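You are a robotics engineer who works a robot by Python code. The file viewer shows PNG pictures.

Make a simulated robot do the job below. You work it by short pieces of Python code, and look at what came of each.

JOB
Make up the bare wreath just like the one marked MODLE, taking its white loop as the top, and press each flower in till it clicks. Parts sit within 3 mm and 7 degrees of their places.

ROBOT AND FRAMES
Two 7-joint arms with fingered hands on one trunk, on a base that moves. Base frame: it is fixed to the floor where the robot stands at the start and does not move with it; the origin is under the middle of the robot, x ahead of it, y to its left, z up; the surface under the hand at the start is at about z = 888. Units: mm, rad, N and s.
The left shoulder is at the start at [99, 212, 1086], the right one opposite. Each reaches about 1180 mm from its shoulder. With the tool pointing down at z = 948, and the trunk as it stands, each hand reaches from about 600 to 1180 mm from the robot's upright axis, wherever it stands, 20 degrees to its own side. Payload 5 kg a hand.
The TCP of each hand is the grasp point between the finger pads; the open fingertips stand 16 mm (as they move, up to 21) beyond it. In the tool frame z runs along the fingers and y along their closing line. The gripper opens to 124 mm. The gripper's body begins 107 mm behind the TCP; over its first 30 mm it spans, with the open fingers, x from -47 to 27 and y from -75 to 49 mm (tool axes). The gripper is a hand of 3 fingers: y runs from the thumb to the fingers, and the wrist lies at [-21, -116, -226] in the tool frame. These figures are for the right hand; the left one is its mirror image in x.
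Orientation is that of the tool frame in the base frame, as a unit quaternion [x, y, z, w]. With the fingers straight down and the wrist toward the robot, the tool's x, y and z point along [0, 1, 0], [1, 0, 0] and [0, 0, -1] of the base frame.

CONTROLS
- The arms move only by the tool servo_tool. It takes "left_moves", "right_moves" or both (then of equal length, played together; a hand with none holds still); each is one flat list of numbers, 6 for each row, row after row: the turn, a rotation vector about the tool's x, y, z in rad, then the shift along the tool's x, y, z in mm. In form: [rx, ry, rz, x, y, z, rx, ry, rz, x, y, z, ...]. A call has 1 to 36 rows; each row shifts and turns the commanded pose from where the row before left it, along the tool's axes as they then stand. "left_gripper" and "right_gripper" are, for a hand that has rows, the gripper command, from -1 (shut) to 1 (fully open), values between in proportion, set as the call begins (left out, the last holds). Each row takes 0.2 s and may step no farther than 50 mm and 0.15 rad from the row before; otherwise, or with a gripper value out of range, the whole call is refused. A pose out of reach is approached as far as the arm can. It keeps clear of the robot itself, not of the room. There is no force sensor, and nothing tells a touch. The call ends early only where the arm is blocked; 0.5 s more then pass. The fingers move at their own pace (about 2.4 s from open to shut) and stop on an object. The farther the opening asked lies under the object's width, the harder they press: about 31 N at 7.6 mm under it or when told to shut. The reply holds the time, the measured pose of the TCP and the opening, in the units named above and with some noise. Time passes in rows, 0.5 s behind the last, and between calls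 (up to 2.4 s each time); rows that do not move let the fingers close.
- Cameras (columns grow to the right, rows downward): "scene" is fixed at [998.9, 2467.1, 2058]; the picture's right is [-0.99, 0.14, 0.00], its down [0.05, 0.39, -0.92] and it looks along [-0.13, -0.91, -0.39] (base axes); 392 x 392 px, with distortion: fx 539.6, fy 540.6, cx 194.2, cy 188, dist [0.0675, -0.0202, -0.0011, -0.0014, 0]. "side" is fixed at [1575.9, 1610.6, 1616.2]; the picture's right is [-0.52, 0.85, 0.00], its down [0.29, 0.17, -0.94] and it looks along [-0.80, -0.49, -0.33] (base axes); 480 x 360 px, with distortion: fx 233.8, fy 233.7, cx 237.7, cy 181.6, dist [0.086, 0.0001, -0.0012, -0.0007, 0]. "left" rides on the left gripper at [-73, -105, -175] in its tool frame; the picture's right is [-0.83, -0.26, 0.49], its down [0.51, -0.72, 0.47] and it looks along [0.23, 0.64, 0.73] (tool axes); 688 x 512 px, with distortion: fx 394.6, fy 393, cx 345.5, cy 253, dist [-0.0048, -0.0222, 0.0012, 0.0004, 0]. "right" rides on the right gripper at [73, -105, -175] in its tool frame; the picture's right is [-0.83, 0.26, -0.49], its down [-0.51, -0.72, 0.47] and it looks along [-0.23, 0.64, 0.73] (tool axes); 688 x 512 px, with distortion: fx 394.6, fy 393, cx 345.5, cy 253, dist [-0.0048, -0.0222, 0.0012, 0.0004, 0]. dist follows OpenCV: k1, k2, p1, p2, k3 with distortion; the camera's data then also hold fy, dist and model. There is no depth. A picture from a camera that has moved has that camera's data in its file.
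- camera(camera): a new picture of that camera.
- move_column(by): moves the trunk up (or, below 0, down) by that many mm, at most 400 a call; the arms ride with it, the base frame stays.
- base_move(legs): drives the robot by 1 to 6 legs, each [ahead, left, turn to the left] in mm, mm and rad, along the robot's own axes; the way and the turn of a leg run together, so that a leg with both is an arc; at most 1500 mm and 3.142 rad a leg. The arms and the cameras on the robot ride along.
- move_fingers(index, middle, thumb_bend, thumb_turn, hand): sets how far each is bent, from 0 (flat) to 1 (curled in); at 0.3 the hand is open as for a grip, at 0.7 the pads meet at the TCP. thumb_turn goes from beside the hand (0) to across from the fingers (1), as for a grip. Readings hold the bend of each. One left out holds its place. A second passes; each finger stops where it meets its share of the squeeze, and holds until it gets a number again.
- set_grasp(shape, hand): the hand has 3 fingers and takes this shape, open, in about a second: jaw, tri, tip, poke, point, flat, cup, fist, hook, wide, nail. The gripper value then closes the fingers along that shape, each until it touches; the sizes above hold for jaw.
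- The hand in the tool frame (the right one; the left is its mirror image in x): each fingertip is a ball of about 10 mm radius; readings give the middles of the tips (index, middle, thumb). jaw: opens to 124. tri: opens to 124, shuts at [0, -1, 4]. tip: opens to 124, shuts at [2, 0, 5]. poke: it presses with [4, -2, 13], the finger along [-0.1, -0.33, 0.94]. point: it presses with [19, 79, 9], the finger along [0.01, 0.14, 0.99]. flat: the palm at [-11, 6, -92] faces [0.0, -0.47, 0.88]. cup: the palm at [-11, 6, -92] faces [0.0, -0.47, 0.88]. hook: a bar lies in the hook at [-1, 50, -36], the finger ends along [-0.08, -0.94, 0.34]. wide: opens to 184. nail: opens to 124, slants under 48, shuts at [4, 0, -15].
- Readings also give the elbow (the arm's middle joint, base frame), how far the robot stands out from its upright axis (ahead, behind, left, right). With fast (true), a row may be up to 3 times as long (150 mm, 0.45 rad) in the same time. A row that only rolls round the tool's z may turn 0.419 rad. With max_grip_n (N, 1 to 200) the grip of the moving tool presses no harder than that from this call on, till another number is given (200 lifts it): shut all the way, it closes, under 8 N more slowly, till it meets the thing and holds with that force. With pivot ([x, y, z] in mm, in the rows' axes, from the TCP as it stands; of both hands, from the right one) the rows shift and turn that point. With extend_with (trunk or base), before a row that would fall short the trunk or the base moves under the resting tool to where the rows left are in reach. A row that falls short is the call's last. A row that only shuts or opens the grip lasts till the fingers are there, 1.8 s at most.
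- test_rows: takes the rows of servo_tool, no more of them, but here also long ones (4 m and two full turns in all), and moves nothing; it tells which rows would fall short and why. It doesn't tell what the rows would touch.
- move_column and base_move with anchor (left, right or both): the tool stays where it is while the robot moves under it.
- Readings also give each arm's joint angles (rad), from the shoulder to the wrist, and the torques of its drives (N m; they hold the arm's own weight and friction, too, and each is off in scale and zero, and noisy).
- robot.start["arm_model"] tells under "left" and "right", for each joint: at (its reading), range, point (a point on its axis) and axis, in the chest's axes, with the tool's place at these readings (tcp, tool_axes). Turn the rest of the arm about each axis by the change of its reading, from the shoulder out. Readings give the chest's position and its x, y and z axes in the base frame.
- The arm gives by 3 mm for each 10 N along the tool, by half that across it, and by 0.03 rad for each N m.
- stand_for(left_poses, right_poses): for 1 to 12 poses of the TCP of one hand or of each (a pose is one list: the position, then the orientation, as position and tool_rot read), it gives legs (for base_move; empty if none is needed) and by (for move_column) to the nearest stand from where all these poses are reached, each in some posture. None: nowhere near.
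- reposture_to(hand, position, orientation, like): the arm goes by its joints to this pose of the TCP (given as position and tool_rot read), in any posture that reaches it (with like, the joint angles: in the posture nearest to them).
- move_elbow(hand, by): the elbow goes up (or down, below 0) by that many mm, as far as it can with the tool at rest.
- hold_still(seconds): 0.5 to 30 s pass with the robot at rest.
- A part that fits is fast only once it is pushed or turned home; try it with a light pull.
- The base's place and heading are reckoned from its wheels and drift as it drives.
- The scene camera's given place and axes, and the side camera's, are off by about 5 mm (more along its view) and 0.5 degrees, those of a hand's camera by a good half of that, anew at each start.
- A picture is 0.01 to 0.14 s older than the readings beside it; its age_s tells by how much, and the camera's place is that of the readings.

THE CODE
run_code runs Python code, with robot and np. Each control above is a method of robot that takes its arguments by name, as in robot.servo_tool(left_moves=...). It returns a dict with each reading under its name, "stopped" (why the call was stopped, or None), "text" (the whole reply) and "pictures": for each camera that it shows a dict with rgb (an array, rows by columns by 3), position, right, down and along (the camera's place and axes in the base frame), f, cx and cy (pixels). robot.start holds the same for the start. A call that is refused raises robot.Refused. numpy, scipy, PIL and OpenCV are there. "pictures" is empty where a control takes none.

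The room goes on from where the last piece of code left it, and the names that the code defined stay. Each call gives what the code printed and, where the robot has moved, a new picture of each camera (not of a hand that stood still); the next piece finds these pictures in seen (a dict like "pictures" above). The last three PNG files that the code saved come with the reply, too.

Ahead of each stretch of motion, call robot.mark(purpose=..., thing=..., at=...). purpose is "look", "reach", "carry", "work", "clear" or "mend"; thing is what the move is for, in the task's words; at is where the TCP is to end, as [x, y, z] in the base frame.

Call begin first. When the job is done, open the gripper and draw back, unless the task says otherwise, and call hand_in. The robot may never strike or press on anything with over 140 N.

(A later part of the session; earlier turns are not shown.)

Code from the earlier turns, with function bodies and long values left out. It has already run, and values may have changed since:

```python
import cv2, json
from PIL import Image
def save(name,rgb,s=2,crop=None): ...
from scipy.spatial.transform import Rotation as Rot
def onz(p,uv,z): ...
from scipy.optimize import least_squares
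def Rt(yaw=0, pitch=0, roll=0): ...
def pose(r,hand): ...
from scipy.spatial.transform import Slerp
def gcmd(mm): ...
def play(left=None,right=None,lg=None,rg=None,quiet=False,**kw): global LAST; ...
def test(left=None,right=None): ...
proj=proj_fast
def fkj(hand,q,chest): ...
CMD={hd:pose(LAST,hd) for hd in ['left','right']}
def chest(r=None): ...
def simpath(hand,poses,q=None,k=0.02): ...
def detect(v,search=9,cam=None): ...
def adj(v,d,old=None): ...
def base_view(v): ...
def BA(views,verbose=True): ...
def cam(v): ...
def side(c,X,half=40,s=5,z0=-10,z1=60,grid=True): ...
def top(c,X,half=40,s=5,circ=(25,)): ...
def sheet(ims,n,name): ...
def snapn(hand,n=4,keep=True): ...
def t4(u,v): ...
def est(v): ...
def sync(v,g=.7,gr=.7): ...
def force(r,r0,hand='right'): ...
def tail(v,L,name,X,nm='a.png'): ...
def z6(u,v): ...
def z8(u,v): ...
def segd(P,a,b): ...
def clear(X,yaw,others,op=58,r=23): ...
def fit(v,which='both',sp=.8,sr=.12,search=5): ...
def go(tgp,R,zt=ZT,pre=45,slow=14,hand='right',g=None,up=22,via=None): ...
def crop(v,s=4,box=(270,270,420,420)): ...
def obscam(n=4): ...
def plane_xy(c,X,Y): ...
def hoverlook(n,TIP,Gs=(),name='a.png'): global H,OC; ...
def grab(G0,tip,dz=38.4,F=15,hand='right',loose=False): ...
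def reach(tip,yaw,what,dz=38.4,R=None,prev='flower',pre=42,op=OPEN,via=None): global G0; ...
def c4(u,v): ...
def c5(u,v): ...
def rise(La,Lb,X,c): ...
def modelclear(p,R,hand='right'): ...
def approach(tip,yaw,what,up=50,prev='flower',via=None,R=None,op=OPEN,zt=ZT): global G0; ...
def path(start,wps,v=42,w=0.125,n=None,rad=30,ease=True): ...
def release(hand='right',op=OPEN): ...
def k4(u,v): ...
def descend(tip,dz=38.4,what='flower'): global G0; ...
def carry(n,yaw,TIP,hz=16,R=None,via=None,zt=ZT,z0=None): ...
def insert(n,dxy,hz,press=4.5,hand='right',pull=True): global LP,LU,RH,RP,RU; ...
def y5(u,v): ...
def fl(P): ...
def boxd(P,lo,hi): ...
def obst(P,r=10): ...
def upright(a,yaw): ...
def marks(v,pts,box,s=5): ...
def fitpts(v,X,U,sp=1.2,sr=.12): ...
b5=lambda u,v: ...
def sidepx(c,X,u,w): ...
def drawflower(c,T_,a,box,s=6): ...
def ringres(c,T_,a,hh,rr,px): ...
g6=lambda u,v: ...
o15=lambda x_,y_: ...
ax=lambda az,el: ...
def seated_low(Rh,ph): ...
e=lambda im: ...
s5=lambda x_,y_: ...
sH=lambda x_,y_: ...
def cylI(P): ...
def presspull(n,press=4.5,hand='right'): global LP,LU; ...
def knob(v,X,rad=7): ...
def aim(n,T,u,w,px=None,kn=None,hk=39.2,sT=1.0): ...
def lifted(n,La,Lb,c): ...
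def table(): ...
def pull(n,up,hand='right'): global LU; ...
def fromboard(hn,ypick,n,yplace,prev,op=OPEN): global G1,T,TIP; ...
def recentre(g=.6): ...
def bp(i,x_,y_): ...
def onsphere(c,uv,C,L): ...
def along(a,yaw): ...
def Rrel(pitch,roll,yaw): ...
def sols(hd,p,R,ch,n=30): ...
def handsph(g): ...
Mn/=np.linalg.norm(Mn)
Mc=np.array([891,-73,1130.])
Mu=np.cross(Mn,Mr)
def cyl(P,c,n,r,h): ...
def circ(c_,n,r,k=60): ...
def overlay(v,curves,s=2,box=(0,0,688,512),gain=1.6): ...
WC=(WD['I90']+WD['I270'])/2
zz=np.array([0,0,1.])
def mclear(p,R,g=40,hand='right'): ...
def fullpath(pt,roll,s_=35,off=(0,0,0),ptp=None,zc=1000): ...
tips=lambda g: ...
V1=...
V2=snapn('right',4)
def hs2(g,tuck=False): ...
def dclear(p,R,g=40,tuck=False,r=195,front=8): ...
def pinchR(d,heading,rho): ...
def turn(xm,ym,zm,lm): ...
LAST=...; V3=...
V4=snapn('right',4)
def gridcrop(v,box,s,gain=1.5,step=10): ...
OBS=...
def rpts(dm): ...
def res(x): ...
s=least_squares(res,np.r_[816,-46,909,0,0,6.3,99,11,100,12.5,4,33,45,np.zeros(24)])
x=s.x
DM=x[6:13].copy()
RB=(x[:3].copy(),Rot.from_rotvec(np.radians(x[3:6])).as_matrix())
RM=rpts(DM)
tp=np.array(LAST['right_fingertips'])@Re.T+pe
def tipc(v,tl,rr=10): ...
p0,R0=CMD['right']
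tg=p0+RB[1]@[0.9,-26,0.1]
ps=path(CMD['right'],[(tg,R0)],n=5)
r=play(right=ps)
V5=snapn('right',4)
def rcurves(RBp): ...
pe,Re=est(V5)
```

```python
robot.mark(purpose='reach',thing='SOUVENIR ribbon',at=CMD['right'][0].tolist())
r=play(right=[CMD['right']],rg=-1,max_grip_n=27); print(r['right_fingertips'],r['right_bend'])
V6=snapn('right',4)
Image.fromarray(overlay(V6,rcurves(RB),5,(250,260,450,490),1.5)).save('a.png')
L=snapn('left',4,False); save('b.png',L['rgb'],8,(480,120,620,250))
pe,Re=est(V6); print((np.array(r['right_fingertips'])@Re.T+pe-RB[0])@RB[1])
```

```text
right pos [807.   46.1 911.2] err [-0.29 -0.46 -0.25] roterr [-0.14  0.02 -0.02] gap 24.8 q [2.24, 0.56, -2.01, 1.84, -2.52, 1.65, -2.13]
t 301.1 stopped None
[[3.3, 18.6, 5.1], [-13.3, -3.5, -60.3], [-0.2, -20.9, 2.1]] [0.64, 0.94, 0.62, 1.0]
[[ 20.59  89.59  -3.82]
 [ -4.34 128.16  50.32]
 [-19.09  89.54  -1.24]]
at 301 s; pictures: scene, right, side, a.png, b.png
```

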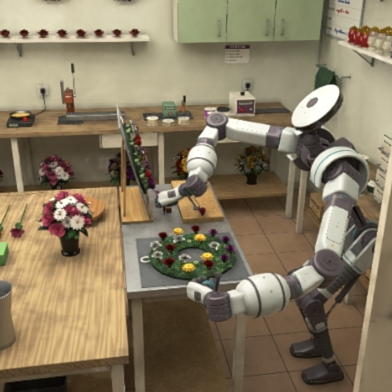

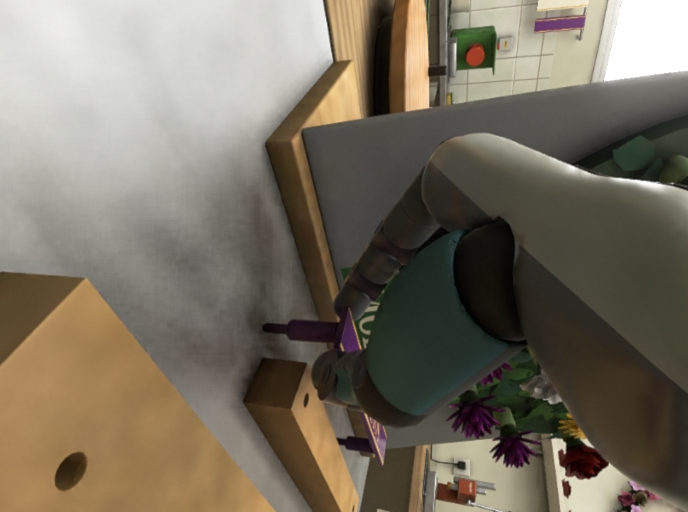

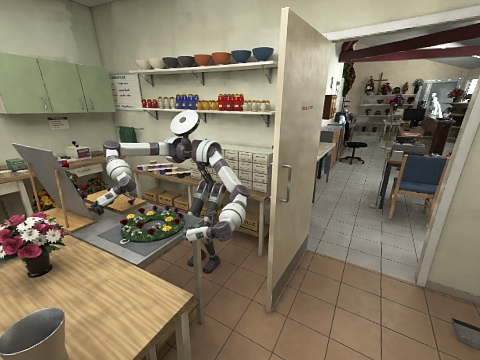

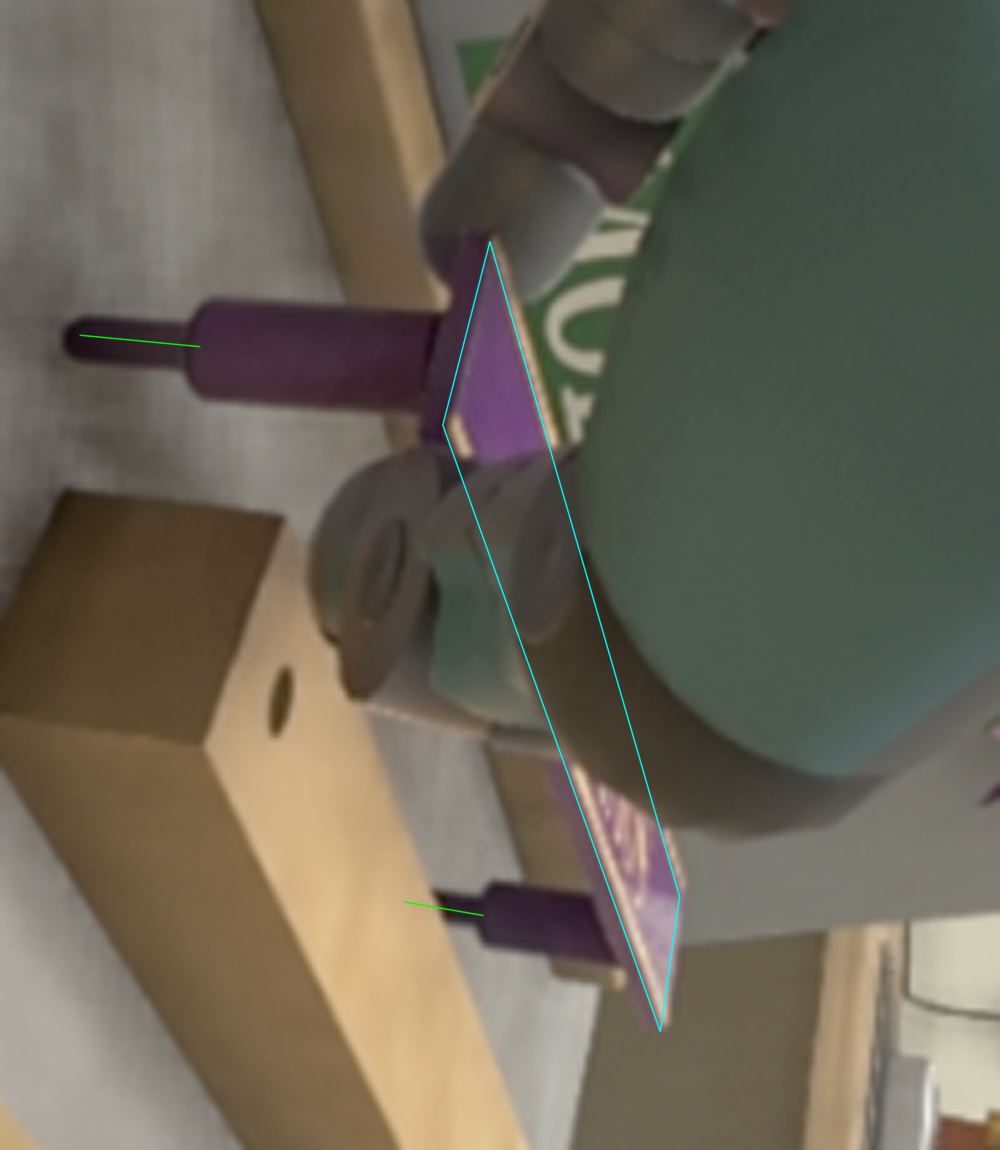

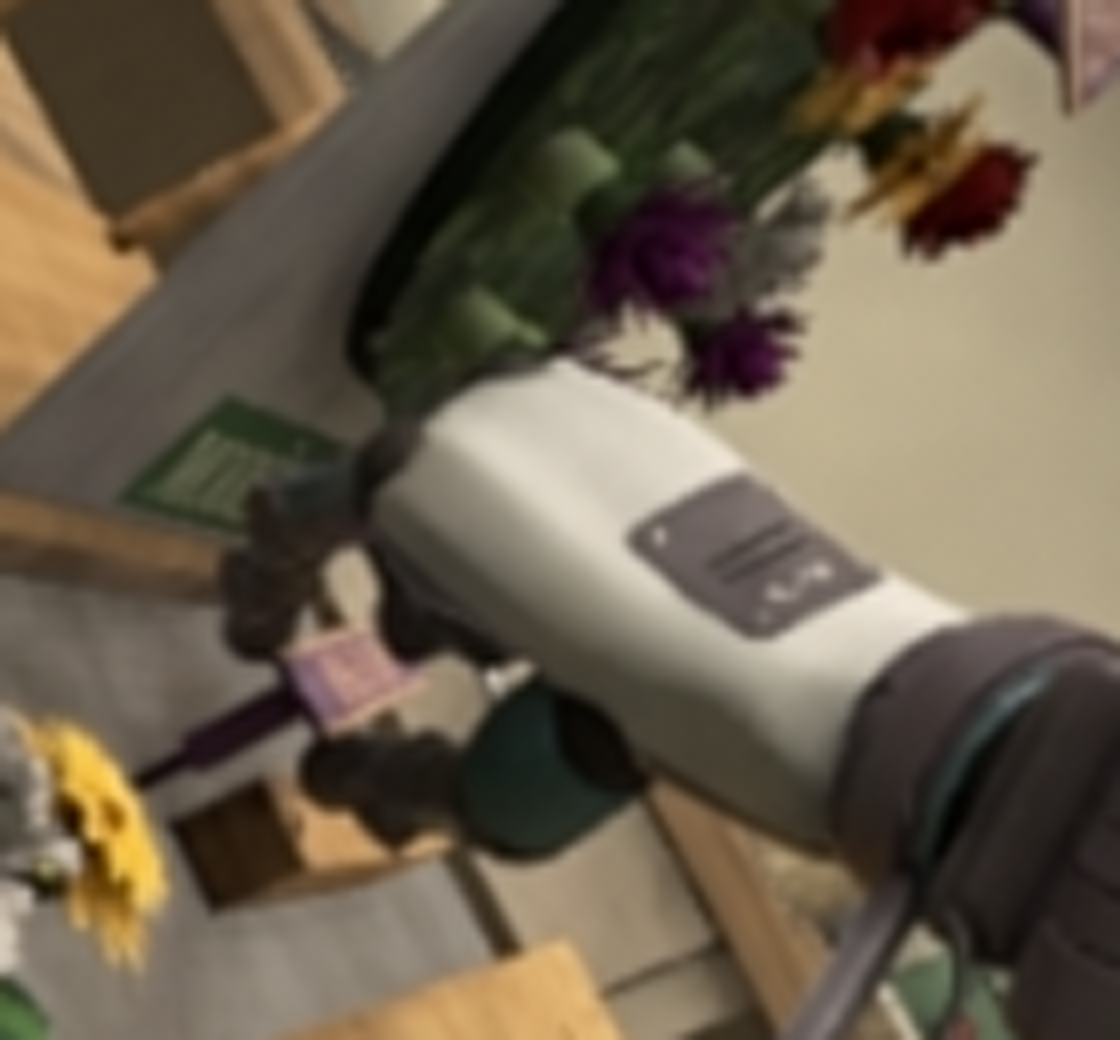

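```python
p0,R0=CMD['right']; ax=RB[1][:,1]
tg=p0+ax*35+[0,0,18]
ps=path(CMD['right'],[(p0+ax*2+[0,0,10],R0),(tg,R0)],v=9,rad=8); print(len(ps),[dclear(a,b,25,True)[0] for a,b in ps])
robot.mark(purpose='carry',thing='SOUVENIR ribbon',at=tg.tolist())
r=play(right=ps); print(r['right_fingertips'],r['right_bend'])
V7=snapn('right',4)
Image.fromarray(np.hstack([gridcrop(V6,(250,280,410,490),4.5),gridcrop(V7,(250,280,410,490),4.5)])).save('a.png')
L=snapn('left',4,False); save('b.png',L['rgb'],8,(480,120,620,250))
```

```text
7 [21.4, 20.3, 23.9, 28.0, 32.1, 35.0, 36.3]
right pos [803.3  81.6 928.6] err [-0.13  0.25 -0.89] roterr [ 0.12  0.07 -0.12] gap 21.8 q [2.26, 0.5, -1.98, 1.83, -2.48, 1.69, -2.12]
t 303.0 stopped None
[[5.7, 18.9, 4.8], [-12.9, -1.7, -70.9], [3.3, -21.7, 3.2]] [0.64, 1.0, 0.62, 1.0]
at 303 s; pictures: scene, right, side, a.png, b.png
```

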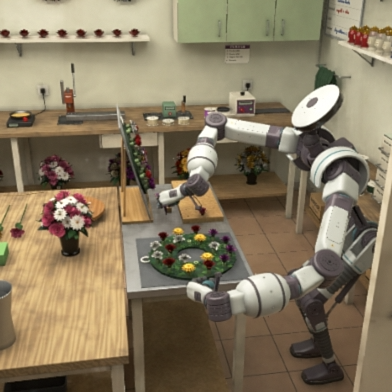

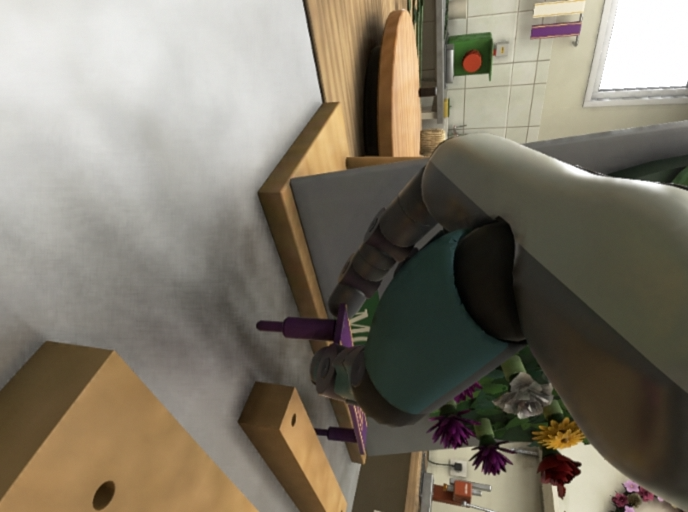

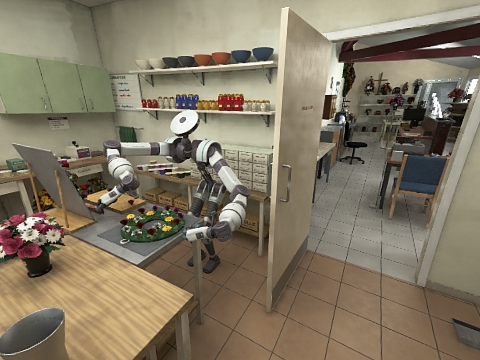

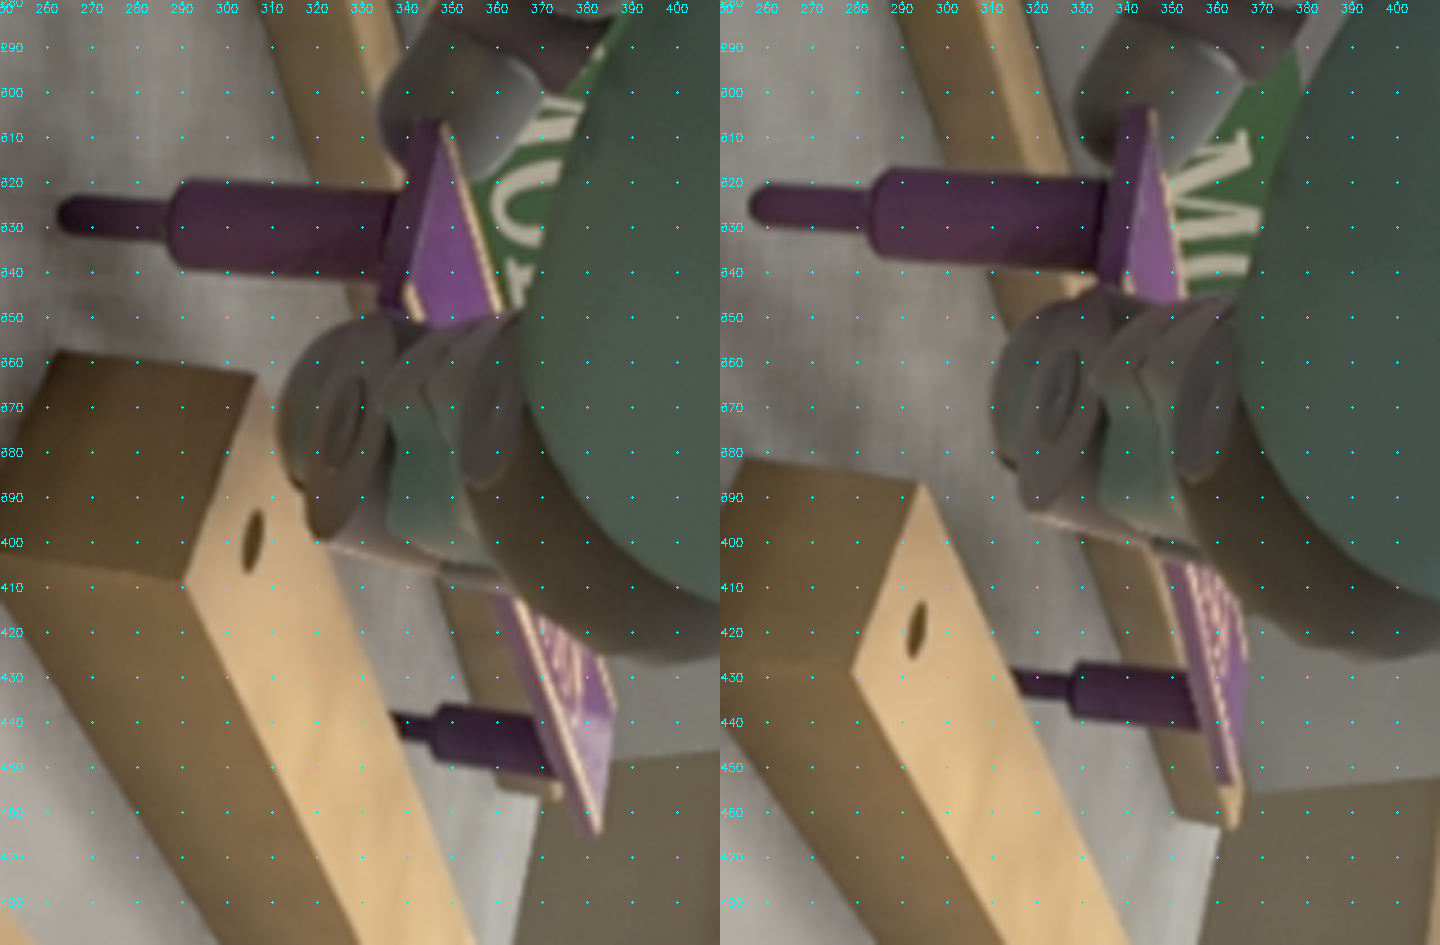

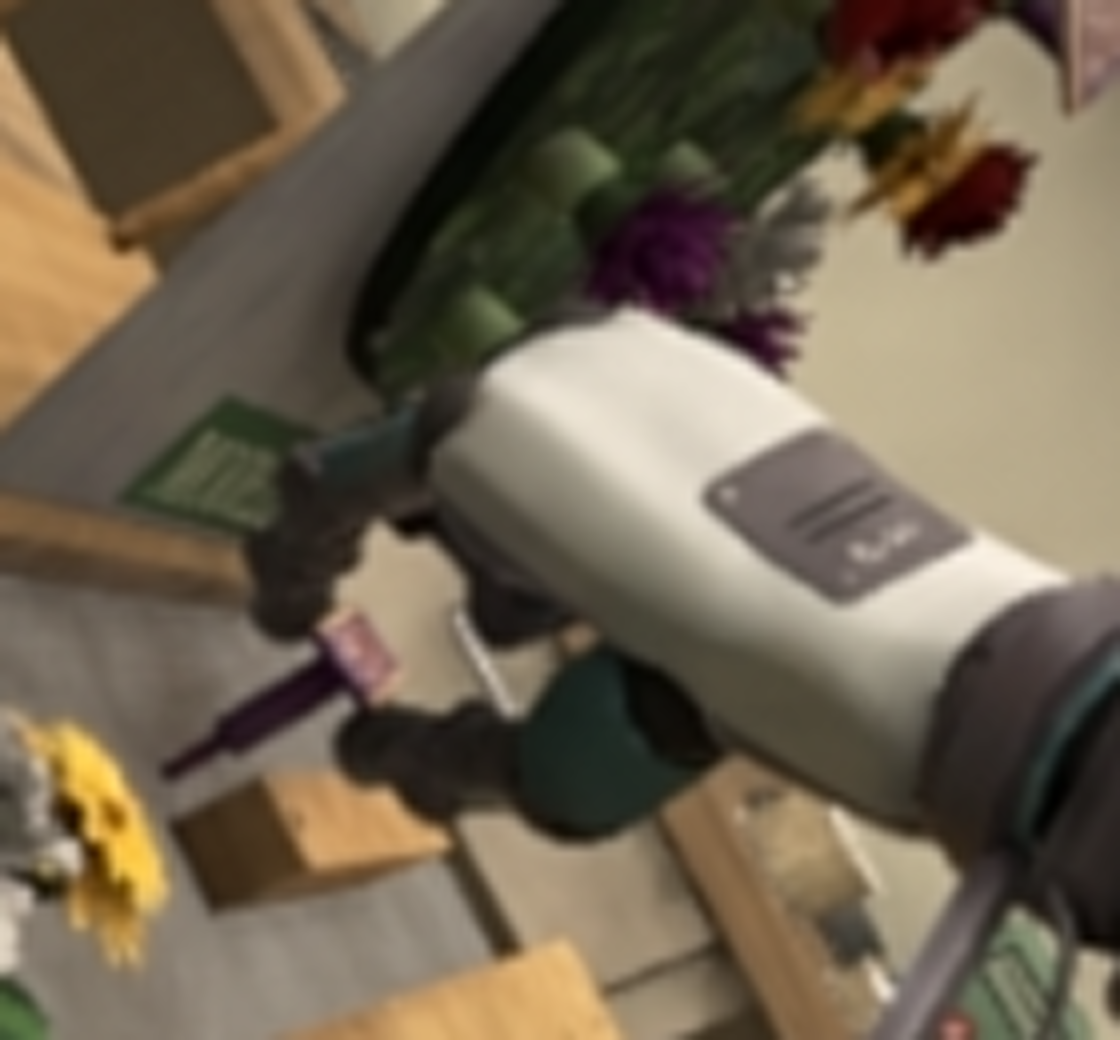

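```python
def rfit(views,x0,prior=None,verbose=True):
    def f(x):
        Rr_=Rot.from_rotvec(np.radians(x[3:])).as_matrix()@x0[1]; o=[]
        for c,ob,sg in views:
            o.append(((proj(c,np.array([RM[k] for k in ob])@Rr_.T+x0[0]+x[:3])-np.array(list(ob.values())))/sg).ravel())
        o.append(x/50)
        if prior: o.append(prior(x0[0]+x[:3],Rr_))
        return np.concatenate(o)
    s=least_squares(f,np.zeros(6)); Rr_=Rot.from_rotvec(np.radians(s.x[3:])).as_matrix()@x0[1]; t=x0[0]+s.x[:3]
    if verbose: print('res',np.abs(s.fun).max().round(2),'yaw,roll,slope',Rot.from_matrix(Rr_).as_euler('ZXY',degrees=True)[[0,2,1]],'tL',Rr_@RM['tL']+t,'tR',Rr_@RM['tR']+t,'centre',t)
    return t,Rr_
ob7=dict(fL=(345.7,303.8),nL=(340,341),tL=(260.3,325.2),pL=(287,326.8),pR=(330,432.5),nR=(365,463),fR=(367,428))
RB7=rfit([(cam(V7),ob7,.5)],RB)
pe,Re=est(V7); print((np.array(LAST['right_fingertips'])@Re.T+pe-RB7[0])@RB7[1])
Image.fromarray(overlay(V7,rcurves(RB7),5,(230,260,430,490),1.5)).save('a.png')
c3=cam(V3); print('board corner',onz(c3,(144,366),888),onz(c3,(97,358),860),'holder',onz(c3,(283,392),888),onz(c3,(269,428),888),'ledge',onz(c3,(257,230),860),'mat',onz(c3,(0,52),861),onz(c3,(158,0),861))
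```

```text
res 11.43 yaw,roll,slope [7.3  3.98 4.81] tL [798.09  87.75 879.97] tR [821.38 -94.12 864.54] centre [813.51  -6.71 919.49]
[[ 20.78  88.01  -3.73]
 [ -5.99 138.35  53.28]
 [-19.88  88.35  -5.54]]
board corner [[723.27 164.26 888.  ]] [[724.07 162.53 860.  ]] holder [[791.4   35.37 888.  ]] [[764.21  33.63 888.  ]] ledge [[867.86 127.64 860.  ]] mat [[762.73 279.89 861.  ]] [[853.26 281.33 861.  ]]
at 303 s; pictures: a.png
```

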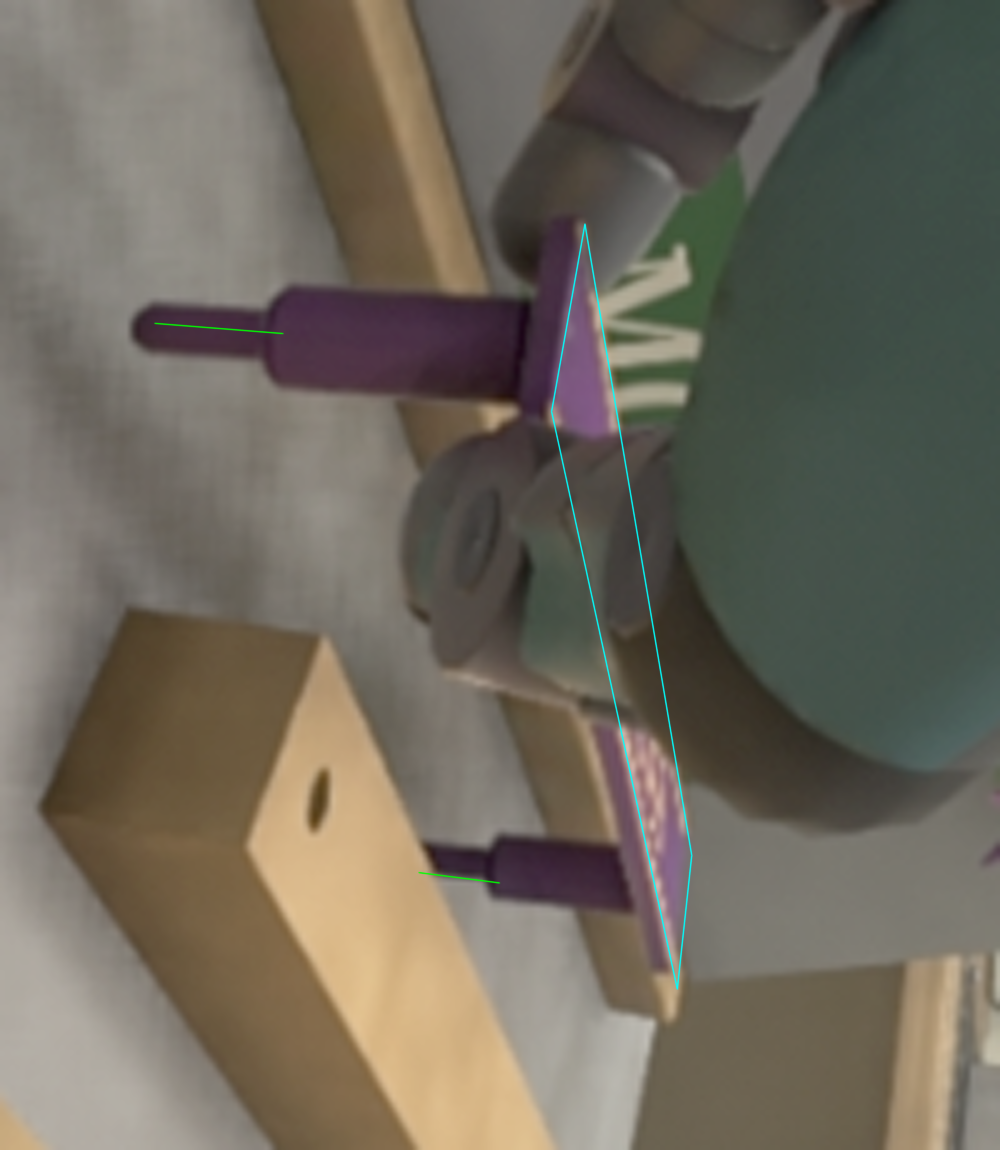

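```python
ob7=dict(fL=(345.7,303.8),nL=(340,341),tL=(260.3,325.2),pL=(287,326.8),pR=(330,432.5),nR=(364.5,454),fR=(367,426))
RB7=rfit([(cam(V7),ob7,.5)],RB)
print((np.array(LAST['right_fingertips'])@Re.T+pe-RB7[0])@RB7[1])
Image.fromarray(np.hstack([overlay(V7,rcurves(RB7),8,(300,390,390,480),1.5),gridcrop(V7,(300,390,390,480),8)])).save('a.png')
```

```text
res 2.04 yaw,roll,slope [7.99 5.16 4.94] tL [799.06  85.73 879.11] tR [824.53 -95.81 863.26] centre [816.59  -8.49 918.34]
[[ 19.05  90.03  -2.68]
 [ -8.33 140.77  53.68]
 [-21.56  90.85  -5.37]]
at 303 s; pictures: a.png
```

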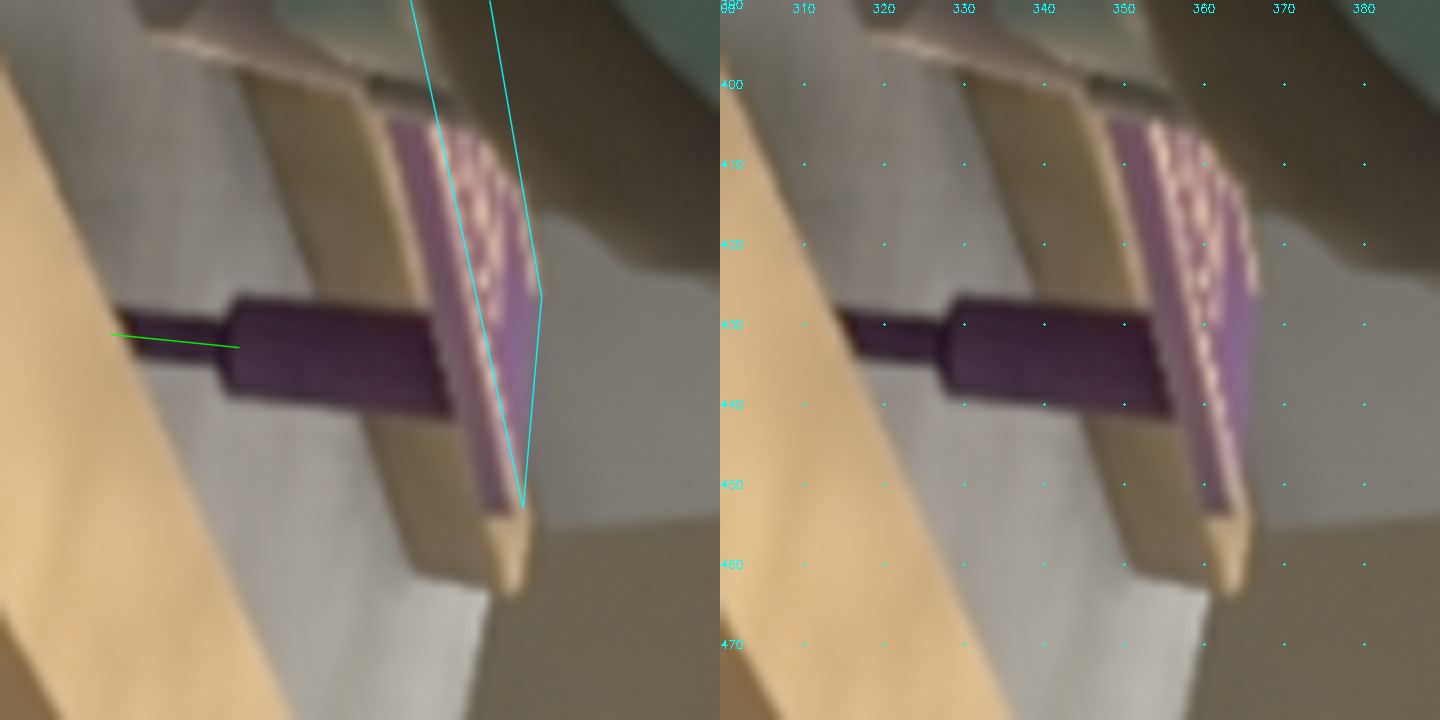

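```python
p0,R0=CMD['right']; mP=np.array([4.5,-1.4,4.0]); pin0=p0+R0@mP; far0=RB7[1]@RM['tR']+RB7[0]
print('pinch',pin0,'far',far0,np.linalg.norm((far0-pin0)[:2]))
LR=np.linalg.norm((far0-pin0)[:2]); psi0=np.degrees(np.arctan2(*(far0-pin0)[[1,0]]))+90; print(psi0)
def Rz(a): return Rot.from_euler('z',a,degrees=True).as_matrix()
dW=np.array([2.4,40.6,1.6]); dW/=np.linalg.norm(dW)
def rpose(far,psi,dl,dz=0):
    """right hand pose for far peg at far, ribbon heading psi, lean reduced by dl about the pinch line"""
    R=Rz(psi-psi0)@R0@Rot.from_rotvec(np.radians(dl)*dW).as_matrix()
    pin=np.r_[np.array(far)+LR*np.array([-np.sin(np.radians(psi)),np.cos(np.radians(psi))]),pin0[2]+dz]
    return pin-R@mP,R
print('tool z',R0[:,2],rpose(far0[:2],psi0,10)[1][:,2],rpose(far0[:2],psi0,-10)[1][:,2])
for psi,far in [(45,(805,110)),(55,(815,130)),(65,(830,150)),(75,(840,175))]:
    for dl in (0,):
      for sg in (0,-20,20):
        w=[rpose((815,-10),10,0),rpose(((815+far[0])/2,(far[1]-10)/2),(10+psi)/2,sg/2),rpose(far,psi,sg)]
        s=simpath('right',path(CMD['right'],w,v=15,w=.06,rad=1)); print(psi,sg,w[-1][0].round(),round(s[-1][0],1),s[-1][1],s[-1][2].round(),test(right=w).split('\n')[0][:110])
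```

```text
pinch [802.33  81.16 923.41] far [824.53 -95.81 863.26] 178.35491683530404
7.151752359598063
tool z [ 0.12 -0.75 -0.66] [ 0.1  -0.62 -0.78] [ 0.13 -0.85 -0.51]
45 0 [680. 237. 929.] 0.0 [ 2.38  0.41 -2.11  2.22 -2.65  1.47 -2.11] [ 518. -127. 1297.] every row is in reach
45 -20 [678. 238. 929.] 0.0 [ 2.48  0.13 -2.36  2.21 -2.72  1.69 -1.98] [ 533.   -1. 1345.] every row is in reach
45 20 [681. 235. 929.] 0.0 [ 2.27  0.61 -1.89  2.19 -2.46  1.24 -2.23] [ 488. -209. 1248.] every row is in reach
55 0 [669. 233. 929.] 0.0 [ 2.33  0.53 -2.07  2.29 -2.78  1.35 -2.26] [ 501. -179. 1271.] every row is in reach
55 -20 [668. 234. 929.] 10.8 [ 2.53  0.17 -2.44  2.3  -2.86  1.6  -1.97] [ 524.  -22. 1363.] every row is in reach
55 20 [671. 232. 929.] 0.0 [ 2.25  0.69 -1.87  2.22 -2.47  1.1  -2.39] [ 469. -239. 1237.] every row is in reach
65 0 [669. 226. 929.] 0.0 [ 2.25  0.67 -2.    2.32 -2.85  1.18 -2.46] [ 472. -236. 1233.] every row is in reach
65 -20 [667. 227. 929.] 56.2 [ 2.63  0.15 -2.57  2.36 -2.86  1.47 -1.86] [ 506.  -14. 1405.] right hand would fall short: row 3 (row 3: joint 3, 5 at its end (1 is at the shoulder); short by 16.0 mm and 
65 20 [671. 226. 929.] 0.0 [ 2.26  0.75 -1.89  2.22 -2.43  0.93 -2.57] [ 449. -266. 1238.] every row is in reach
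75 0 [668. 222. 929.] 0.0 [ 2.18  0.79 -1.92  2.33 -2.86  0.97 -2.66] [ 440. -280. 1205.] every row is in reach
75 -20 [666. 223. 929.] 144.0 [ 2.58  0.37 -2.55  2.43 -2.86  1.35 -2.05] [ 497. -116. 1373.] right hand would fall short: row 3 (row 3: joint 3, 5 at its end (1 is at the shoulder); short by 24.0 mm and 
75 20 [670. 222. 929.] 0.0 [ 2.34  0.79 -1.99  2.21 -2.35  0.72 -2.75] [ 434. -279. 1261.] every row is in reach
at 303 s; pictures: scene, side
```

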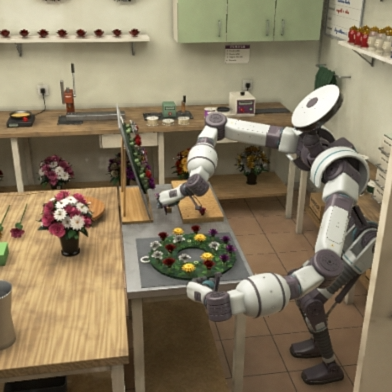

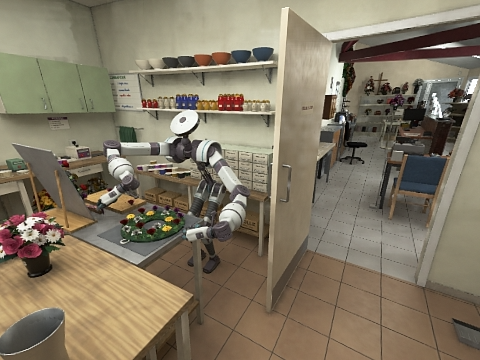

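```python
def armsph(hand,q,p,R,g=40,tuck=False):
    _,_,pts,_=fkj(hand,q,chest()); S=hs2(g,tuck).copy()
    if hand=='left': S[:,0]*=-1
    out=[np.c_[S[:,:3]@R.T+p,S[:,3]]]
    for a,b,ra,rb in [(pts[1],pts[3],65,62),(pts[3],pts[5],62,58)]:
        t=np.linspace(0,1,12)[:,None]; out.append(np.c_[a+t*(b-a),ra+t*(rb-ra)])
    return np.vstack(out)
def gapS(A,B): return float((np.linalg.norm(A[:,None,:3]-B[None,:,:3],axis=2)-A[:,None,3]-B[None,:,3]).min())
def envclear(A):
    P=A[:,:3]; d={'model':(cyl(P,Mc+2*Mu+8*Mn,Mn,195,90)-A[:,3]).min(),'wreath':(cyl(P,WC+[0,0,36],zz,186,70)-A[:,3]).min(),
     'door':(np.linalg.norm(P[:,:2]-[212,1079],axis=1)-A[:,3]).min(),'table':(P[:,2]-A[:,3]-np.where((P[:,0]<735)&(P[:,1]<175),888,860))[(P[:,0]>470)&(P[:,1]<720)].min(initial=999)}
    dd=(P-(Mc-66*Mn))@Mn; d['easel']=(np.hypot(np.maximum(dd,0),np.maximum(P[:,1]-135,0))-A[:,3]).min()
    return {k:round(float(v_)) for k,v_ in d.items()}
PSI=57; FAR=(818,142)
wr=[rpose((818,-20),9,0),rpose((812,60),24,0),rpose(FAR,PSI,0)]
pr,Rr_=wr[-1]; pin=pr+Rr_@mP; C=np.r_[(np.array(FAR)+pin[:2])/2,916]; print('pinch',pin,'centre',C)
RL=Rt(PSI-180,0,0); pl0,Rl0=CMD['left']
sl=Slerp([0,1],Rot.from_matrix([Rl0,RL]))
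wl=[(pl0+[10,0,75],sl(.12).as_matrix()),(np.array([745,560,1030.]),sl(.5).as_matrix()),(np.array([755,300,1020.]),sl(.92).as_matrix()),(C+[0,0,55],RL)]
n=24
psr=path(CMD['right'],wr,n=15,rad=60,v=25,w=.08); psr+= [psr[-1]]*(n-15)
psl=path(CMD['left'],wl,n=n,rad=70)
ext=[(C+[0,0,4],RL),(C+[0,0,75],RL),(np.array([740,330,1000.]),Rt(-65)),(np.r_[WC[:2],980],Rt(1)),(np.r_[WC[:2],928],Rt(1))]
pe_=path(psl[-1],ext,n=20,rad=5)
sr=simpath('right',psr); sL=simpath('left',psl+pe_)
for i in range(0,n+20,2):
    j=min(i,n-1); pl,Rl=(psl+pe_)[i]; A=armsph('left',sL[i][1],pl,Rl,45); B=armsph('right',sr[j][1],*psr[j],25,True)
    print(i,pl.round(),round(sL[i][0],1),sL[i][1],sL[i][2].round(),'gap',round(gapS(A,B)),envclear(A),min(envclear(B).values()))
print(test(left=psl,right=psr)[:400]); print(test(left=wl+ext)[:300])
```

```text
pinch [668.42 239.14 923.41] centre [743.21 190.57 916.  ]
0 [704. 746. 930.] 0.0 [ 1.27  0.96 -0.47  0.95  2.24 -1.71 -0.03] [ 296.  844. 1001.] gap 293 {'model': 633, 'wreath': 49, 'door': 188, 'table': 999, 'easel': 593} 36
2 [710. 740. 973.] 0.0 [ 1.42  0.94 -0.54  0.9   2.24 -1.81 -0.15] [ 329.  835. 1026.] gap 293 {'model': 614, 'wreath': 54, 'door': 208, 'table': 106, 'easel': 587} 25
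4 [719. 704. 996.] 0.0 [ 1.52  0.91 -0.64  0.93  2.25 -1.84 -0.28] [ 353.  826. 1043.] gap 293 {'model': 572, 'wreath': 46, 'door': 228, 'table': 110, 'easel': 550} 25
6 [ 728.  652. 1009.] 0.0 [ 1.59  0.88 -0.74  0.99  2.27 -1.83 -0.39] [ 375.  813. 1054.] gap 292 {'model': 510, 'wreath': 59, 'door': 250, 'table': 127, 'easel': 492} 25
8 [ 737.  603. 1020.] 0.0 [ 1.67  0.84 -0.83  1.04  2.27 -1.82 -0.52] [ 398.  797. 1068.] gap 238 {'model': 449, 'wreath': 72, 'door': 275, 'table': 140, 'easel': 435} 11
10 [ 743.  552. 1026.] 0.0 [ 1.74  0.79 -0.92  1.09  2.26 -1.8  -0.64] [ 420.  780. 1083.] gap 197 {'model': 388, 'wreath': 79, 'door': 302, 'table': 147, 'easel': 378} 7
12 [ 747.  499. 1028.] 0.0 [ 1.8   0.75 -1.01  1.15  2.25 -1.77 -0.77] [ 440.  762. 1096.] gap 160 {'model': 329, 'wreath': 80, 'door': 328, 'table': 148, 'easel': 324} 7
14 [ 750.  441. 1025.] 0.0 [ 1.85  0.69 -1.09  1.21  2.21 -1.72 -0.88] [ 460.  740. 1109.] gap 120 {'model': 270, 'wreath': 78, 'door': 358, 'table': 146, 'easel': 272} 8
16 [ 752.  383. 1023.] 0.0 [ 1.9   0.62 -1.16  1.26  2.17 -1.68 -1.  ] [ 481.  713. 1123.] gap 81 {'model': 216, 'wreath': 77, 'door': 391, 'table': 145, 'easel': 226} 8
18 [ 753.  317. 1017.] 0.0 [ 1.95  0.54 -1.22  1.3   2.12 -1.62 -1.1 ] [ 503.  679. 1136.] gap 53 {'model': 165, 'wreath': 73, 'door': 426, 'table': 141, 'easel': 189} 8
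20 [750. 254. 999.] 0.0 [ 1.97  0.46 -1.28  1.33  2.06 -1.56 -1.17] [ 520.  644. 1140.] gap 51 {'model': 126, 'wreath': 58, 'door': 458, 'table': 124, 'easel': 161} 8
22 [744. 200. 975.] 0.0 [ 1.96  0.39 -1.32  1.34  2.01 -1.5  -1.19] [ 532.  611. 1137.] gap 66 {'model': 102, 'wreath': 71, 'door': 482, 'table': 84, 'easel': 144} 8
24 [743. 191. 945.] 0.0 [ 1.94  0.38 -1.35  1.33  1.99 -1.46 -1.22] [ 532.  606. 1124.] gap 60 {'model': 96, 'wreath': 66, 'door': 486, 'table': 42, 'easel': 134} 8
26 [743. 194. 991.] 0.0 [ 1.99  0.39 -1.33  1.35  2.02 -1.48 -1.17] [ 533.  610. 1148.] gap 78 {'model': 103, 'wreath': 85, 'door': 483, 'table': 88, 'easel': 148} 8
28 [742. 233. 994.] 0.0 [ 1.98  0.53 -1.33  1.49  1.95 -1.33 -0.91] [ 508.  671. 1148.] gap 57 {'model': 114, 'wreath': 59, 'door': 434, 'table': 119, 'easel': 151} 8
30 [741. 273. 996.] 0.0 [ 1.98  0.65 -1.33  1.63  1.85 -1.21 -0.64] [ 479.  723. 1151.] gap 49 {'model': 130, 'wreath': 55, 'door': 382, 'table': 121, 'easel': 156} 8
32 [740. 312. 999.] 0.0 [ 1.99  0.77 -1.35  1.74  1.71 -1.11 -0.33] [ 447.  767. 1157.] gap 49 {'model': 160, 'wreath': 57, 'door': 329, 'table': 124, 'easel': 170} 8
34 [738. 350. 997.] 0.0 [ 2.    0.86 -1.37  1.85  1.54 -1.06 -0.  ] [ 416.  801. 1164.] gap 65 {'model': 202, 'wreath': 55, 'door': 283, 'table': 122, 'easel': 200} 8
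36 [733. 387. 992.] 0.0 [ 2.    0.94 -1.38  1.94  1.35 -1.07  0.34] [ 389.  826. 1166.] gap 92 {'model': 245, 'wreath': 50, 'door': 247, 'table': 117, 'easel': 242} 8
38 [729. 424. 987.] 0.0 [ 2.    1.   -1.39  2.01  1.17 -1.15  0.67] [ 368.  843. 1166.] gap 115 {'model': 285, 'wreath': 45, 'door': 221, 'table': 112, 'easel': 278} 8
40 [725. 461. 982.] 0.0 [ 1.99  1.03 -1.39  2.06  1.04 -1.27  0.96] [ 353.  853. 1166.] gap 124 {'model': 327, 'wreath': 40, 'door': 204, 'table': 107, 'easel': 321} 8
42 [723. 479. 942.] 0.0 [ 1.94  1.05 -1.42  2.08  0.93 -1.3   1.11] [ 347.  857. 1152.] gap 99 {'model': 347, 'wreath': 0, 'door': 198, 'table': 67, 'easel': 339} 8
every row is in reach
left fingertips at the last pose, as now bent (base frame): [[729.0, 183.0, 963.0], [748.0, 170.0, 964.0], [750.0, 201.0, 964.0]]
right fingertips at the last pose, as now bent (base frame): [[679.0, 256.0, 921.0], [629.0, 261.0, 984.0], [657.0, 223.0, 923.0]]
left hand would fall short: row 4, 5, 6, 7 (row 4: the arm would meet the other arm; short by 79.0 mm and 0.105 rad; another posture of the arm reaches the last pose; with extend_with the robot looks for a place from which the rows are in reach)
left fingertips at the last pose, as now bent (base fr
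at 303 s; pictures: scene, side
```

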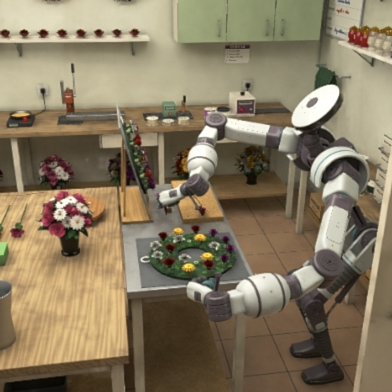

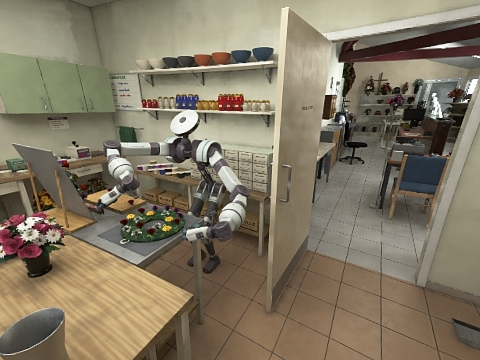

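```python
FAR=(818,130)
wr=[rpose((819,-25),9,0),rpose((813,52),24,0),rpose(FAR,PSI,0)]
pr,Rr_=wr[-1]; pin=pr+Rr_@mP; C=np.r_[(np.array(FAR)+pin[:2])/2,916]; print('pinch',pin,'centre',C)
wl=[(pl0+[10,0,75],sl(.12).as_matrix()),(np.array([745,560,1025.]),sl(.5).as_matrix()),(np.array([757,290,1015.]),sl(.92).as_matrix()),(C+[0,0,45],RL)]
n=22
psr=path(CMD['right'],wr,n=18,rad=60,v=25,w=.08); psr+=[psr[-1]]*(n-18)
psl=path(CMD['left'],wl,n=n,rad=70)
sr=simpath('right',psr); sL=simpath('left',psl)
print([round(gapS(armsph('left',sL[i][1],*psl[i],45),armsph('right',sr[i][1],*psr[i],25,True))) for i in range(n)])
print([min(envclear(armsph('right',sr[i][1],*psr[i],25,True)).values()) for i in range(n)])
t=test(left=psl,right=psr); print(t[:80])
if 'every row' in t:
    robot.mark(purpose='carry',thing='SOUVENIR ribbon, slid out from under the model to pass it to the left hand',at=pr.tolist())
    r=play(left=psl,right=psr,lg=gcmd(44)); print(r['right_fingertips'],r['left_fingertips'])
    V8=snapn('right',4); W1=snapn('left',4)
    Image.fromarray(np.hstack([gridcrop(V8,(230,260,430,490),4),np.pad(gridcrop(W1,(160,220,560,450),2),((0,460),(0,0),(0,0)))])).save('a.png')
```

```text
pinch [668.42 227.14 923.41] centre [743.21 178.57 916.  ]
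[293, 293, 293, 293, 293, 289, 273, 257, 225, 195, 167, 143, 119, 93, 74, 64, 53, 45, 48, 55, 62, 64]
[37, 29, 25, 25, 25, 25, 26, 30, 25, 20, 16, 14, 13, 12, 13, 13, 14, 15, 15, 15, 15, 15]
every row is in reach
left fingertips at the last pose, as now bent (base frame)
left pos [743.5 177.9 958.1] err [ 0.29 -0.67 -2.9 ] roterr [ 0.21  0.3  -0.1 ] gap 42.5 q [1.76, 0.28, -1.0, 1.32, 1.73, -1.68, -1.14]
right pos [668.  228.3 926.8] err [-0.98  0.2  -2.69] roterr [-0.14 -0.13 -0.21] gap 21.1 q [2.35, 0.55, -2.11, 2.31, -2.8, 1.32, -2.26]
t 307.8 stopped None
[[5.2, 19.0, 4.8], [-12.9, -1.7, -70.9], [4.2, -20.3, 2.6]] [[-8.9, 31.5, 4.5], [15.1, 31.7, 3.7], [0.2, -33.5, 3.9]]
at 308 s; pictures: scene, right, left, side, a.png
```

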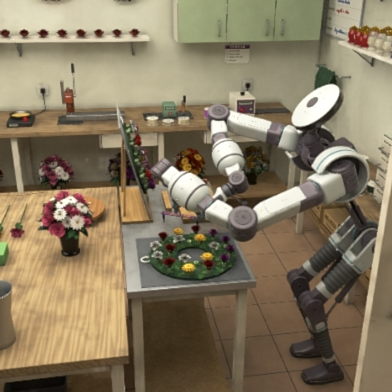

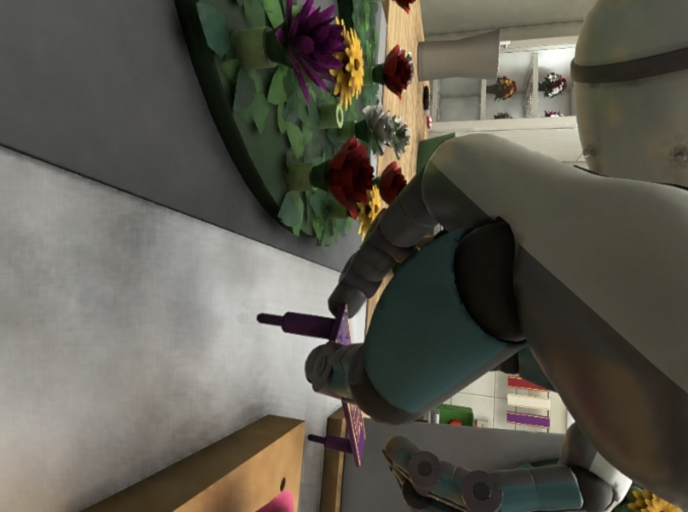

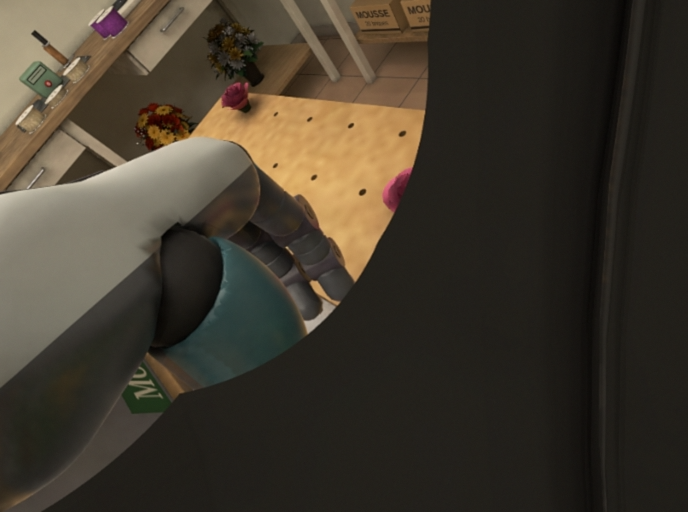

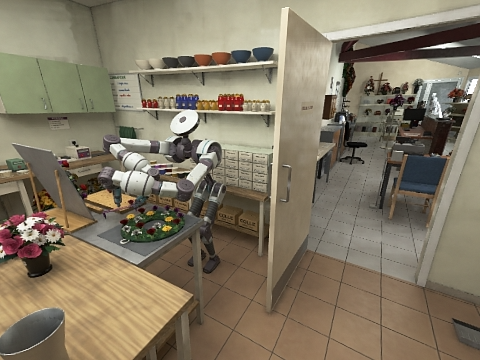

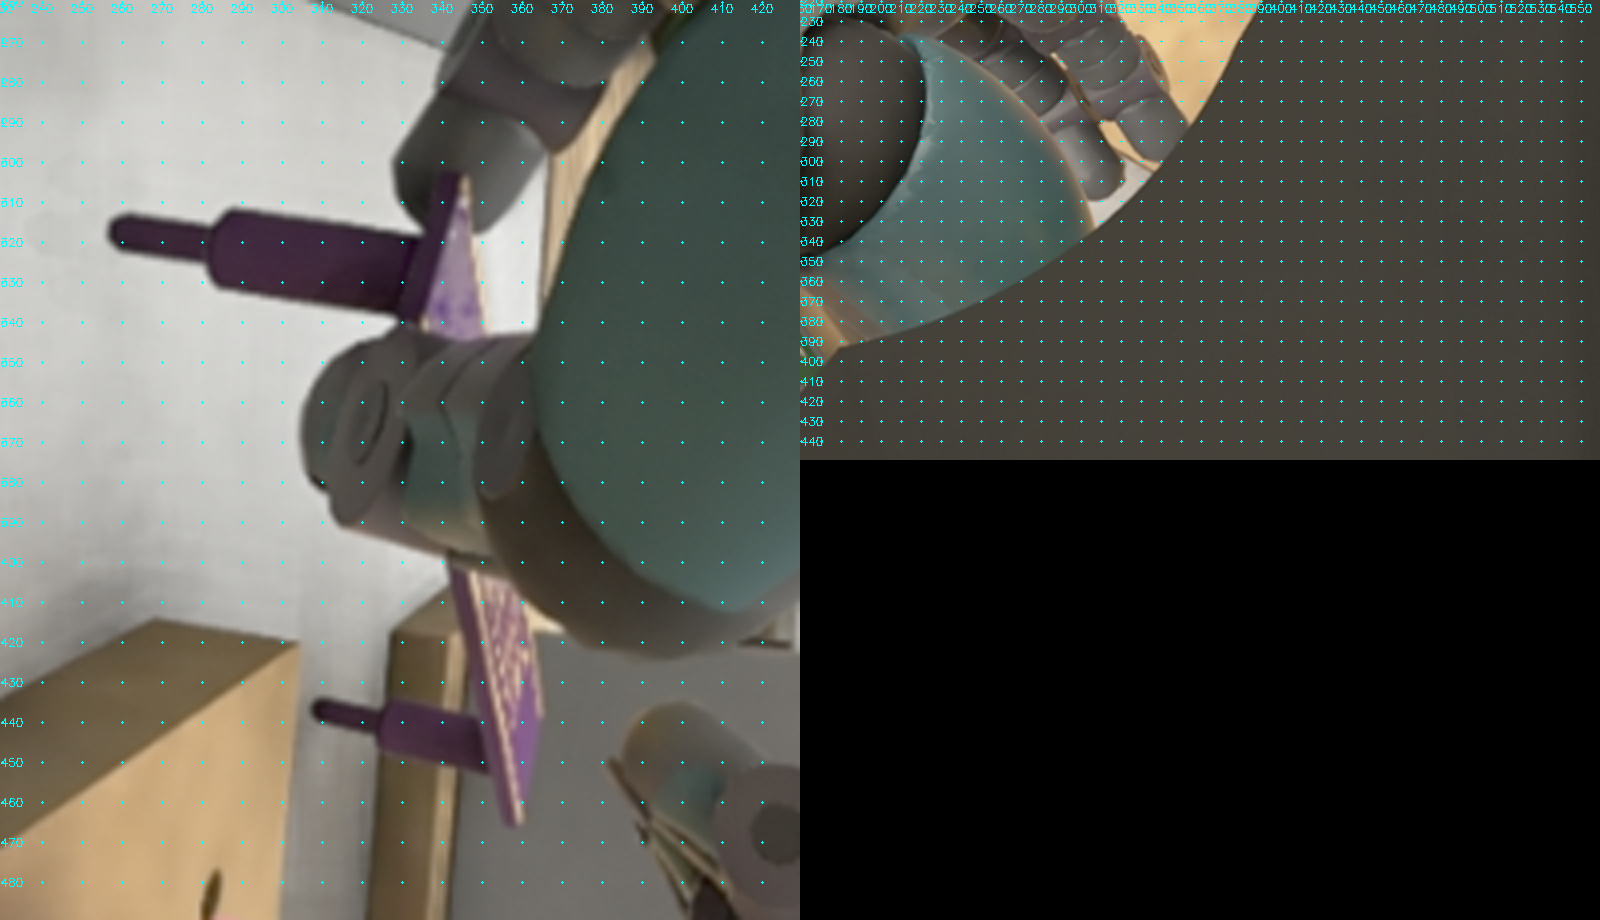

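```python
print(LAST['left_elbow'],LAST['chest position'])
_,_,pts,_=fkj('left',LAST['left_joint angles'],chest()); pl,Rl=pose(LAST,'left'); cL=pl+Rl@[-73,-105,-175]
u=(pts[5]-pts[3]); u/=np.linalg.norm(u); d=cL-pts[5]; print('cam along forearm',d@u,'off axis',np.linalg.norm(d-u*(d@u)))
print(fit(V8,'both').keys(),V8.get('d'),V8.get('rms'),est(V8)[0]-CMD['right'][0])
sheet([gridcrop(V8,(250,290,370,360),7),gridcrop(V8,(300,400,420,480),7)],2,'a.png')
c=cam(V8); o=[]
for t_ in LAST['left_fingertips']:
    X=Rl@np.array(t_)+pl; n_=X-c['position']; n_/=np.linalg.norm(n_); o.append((circ(X,n_,9.5),(255,255,0)))
Image.fromarray(overlay(V8,o,5,(290,330,530,512),1.5)).save('b.png')
```

```text
[529.7, 563.3, 1054.6] [63.8, 248.8, 1204.3]
cam along forearm -101.25488933590916 off axis 37.21751296536603
dict_keys([]) None None [-0.9  -0.51 -1.58]
at 308 s; pictures: a.png, b.png
```

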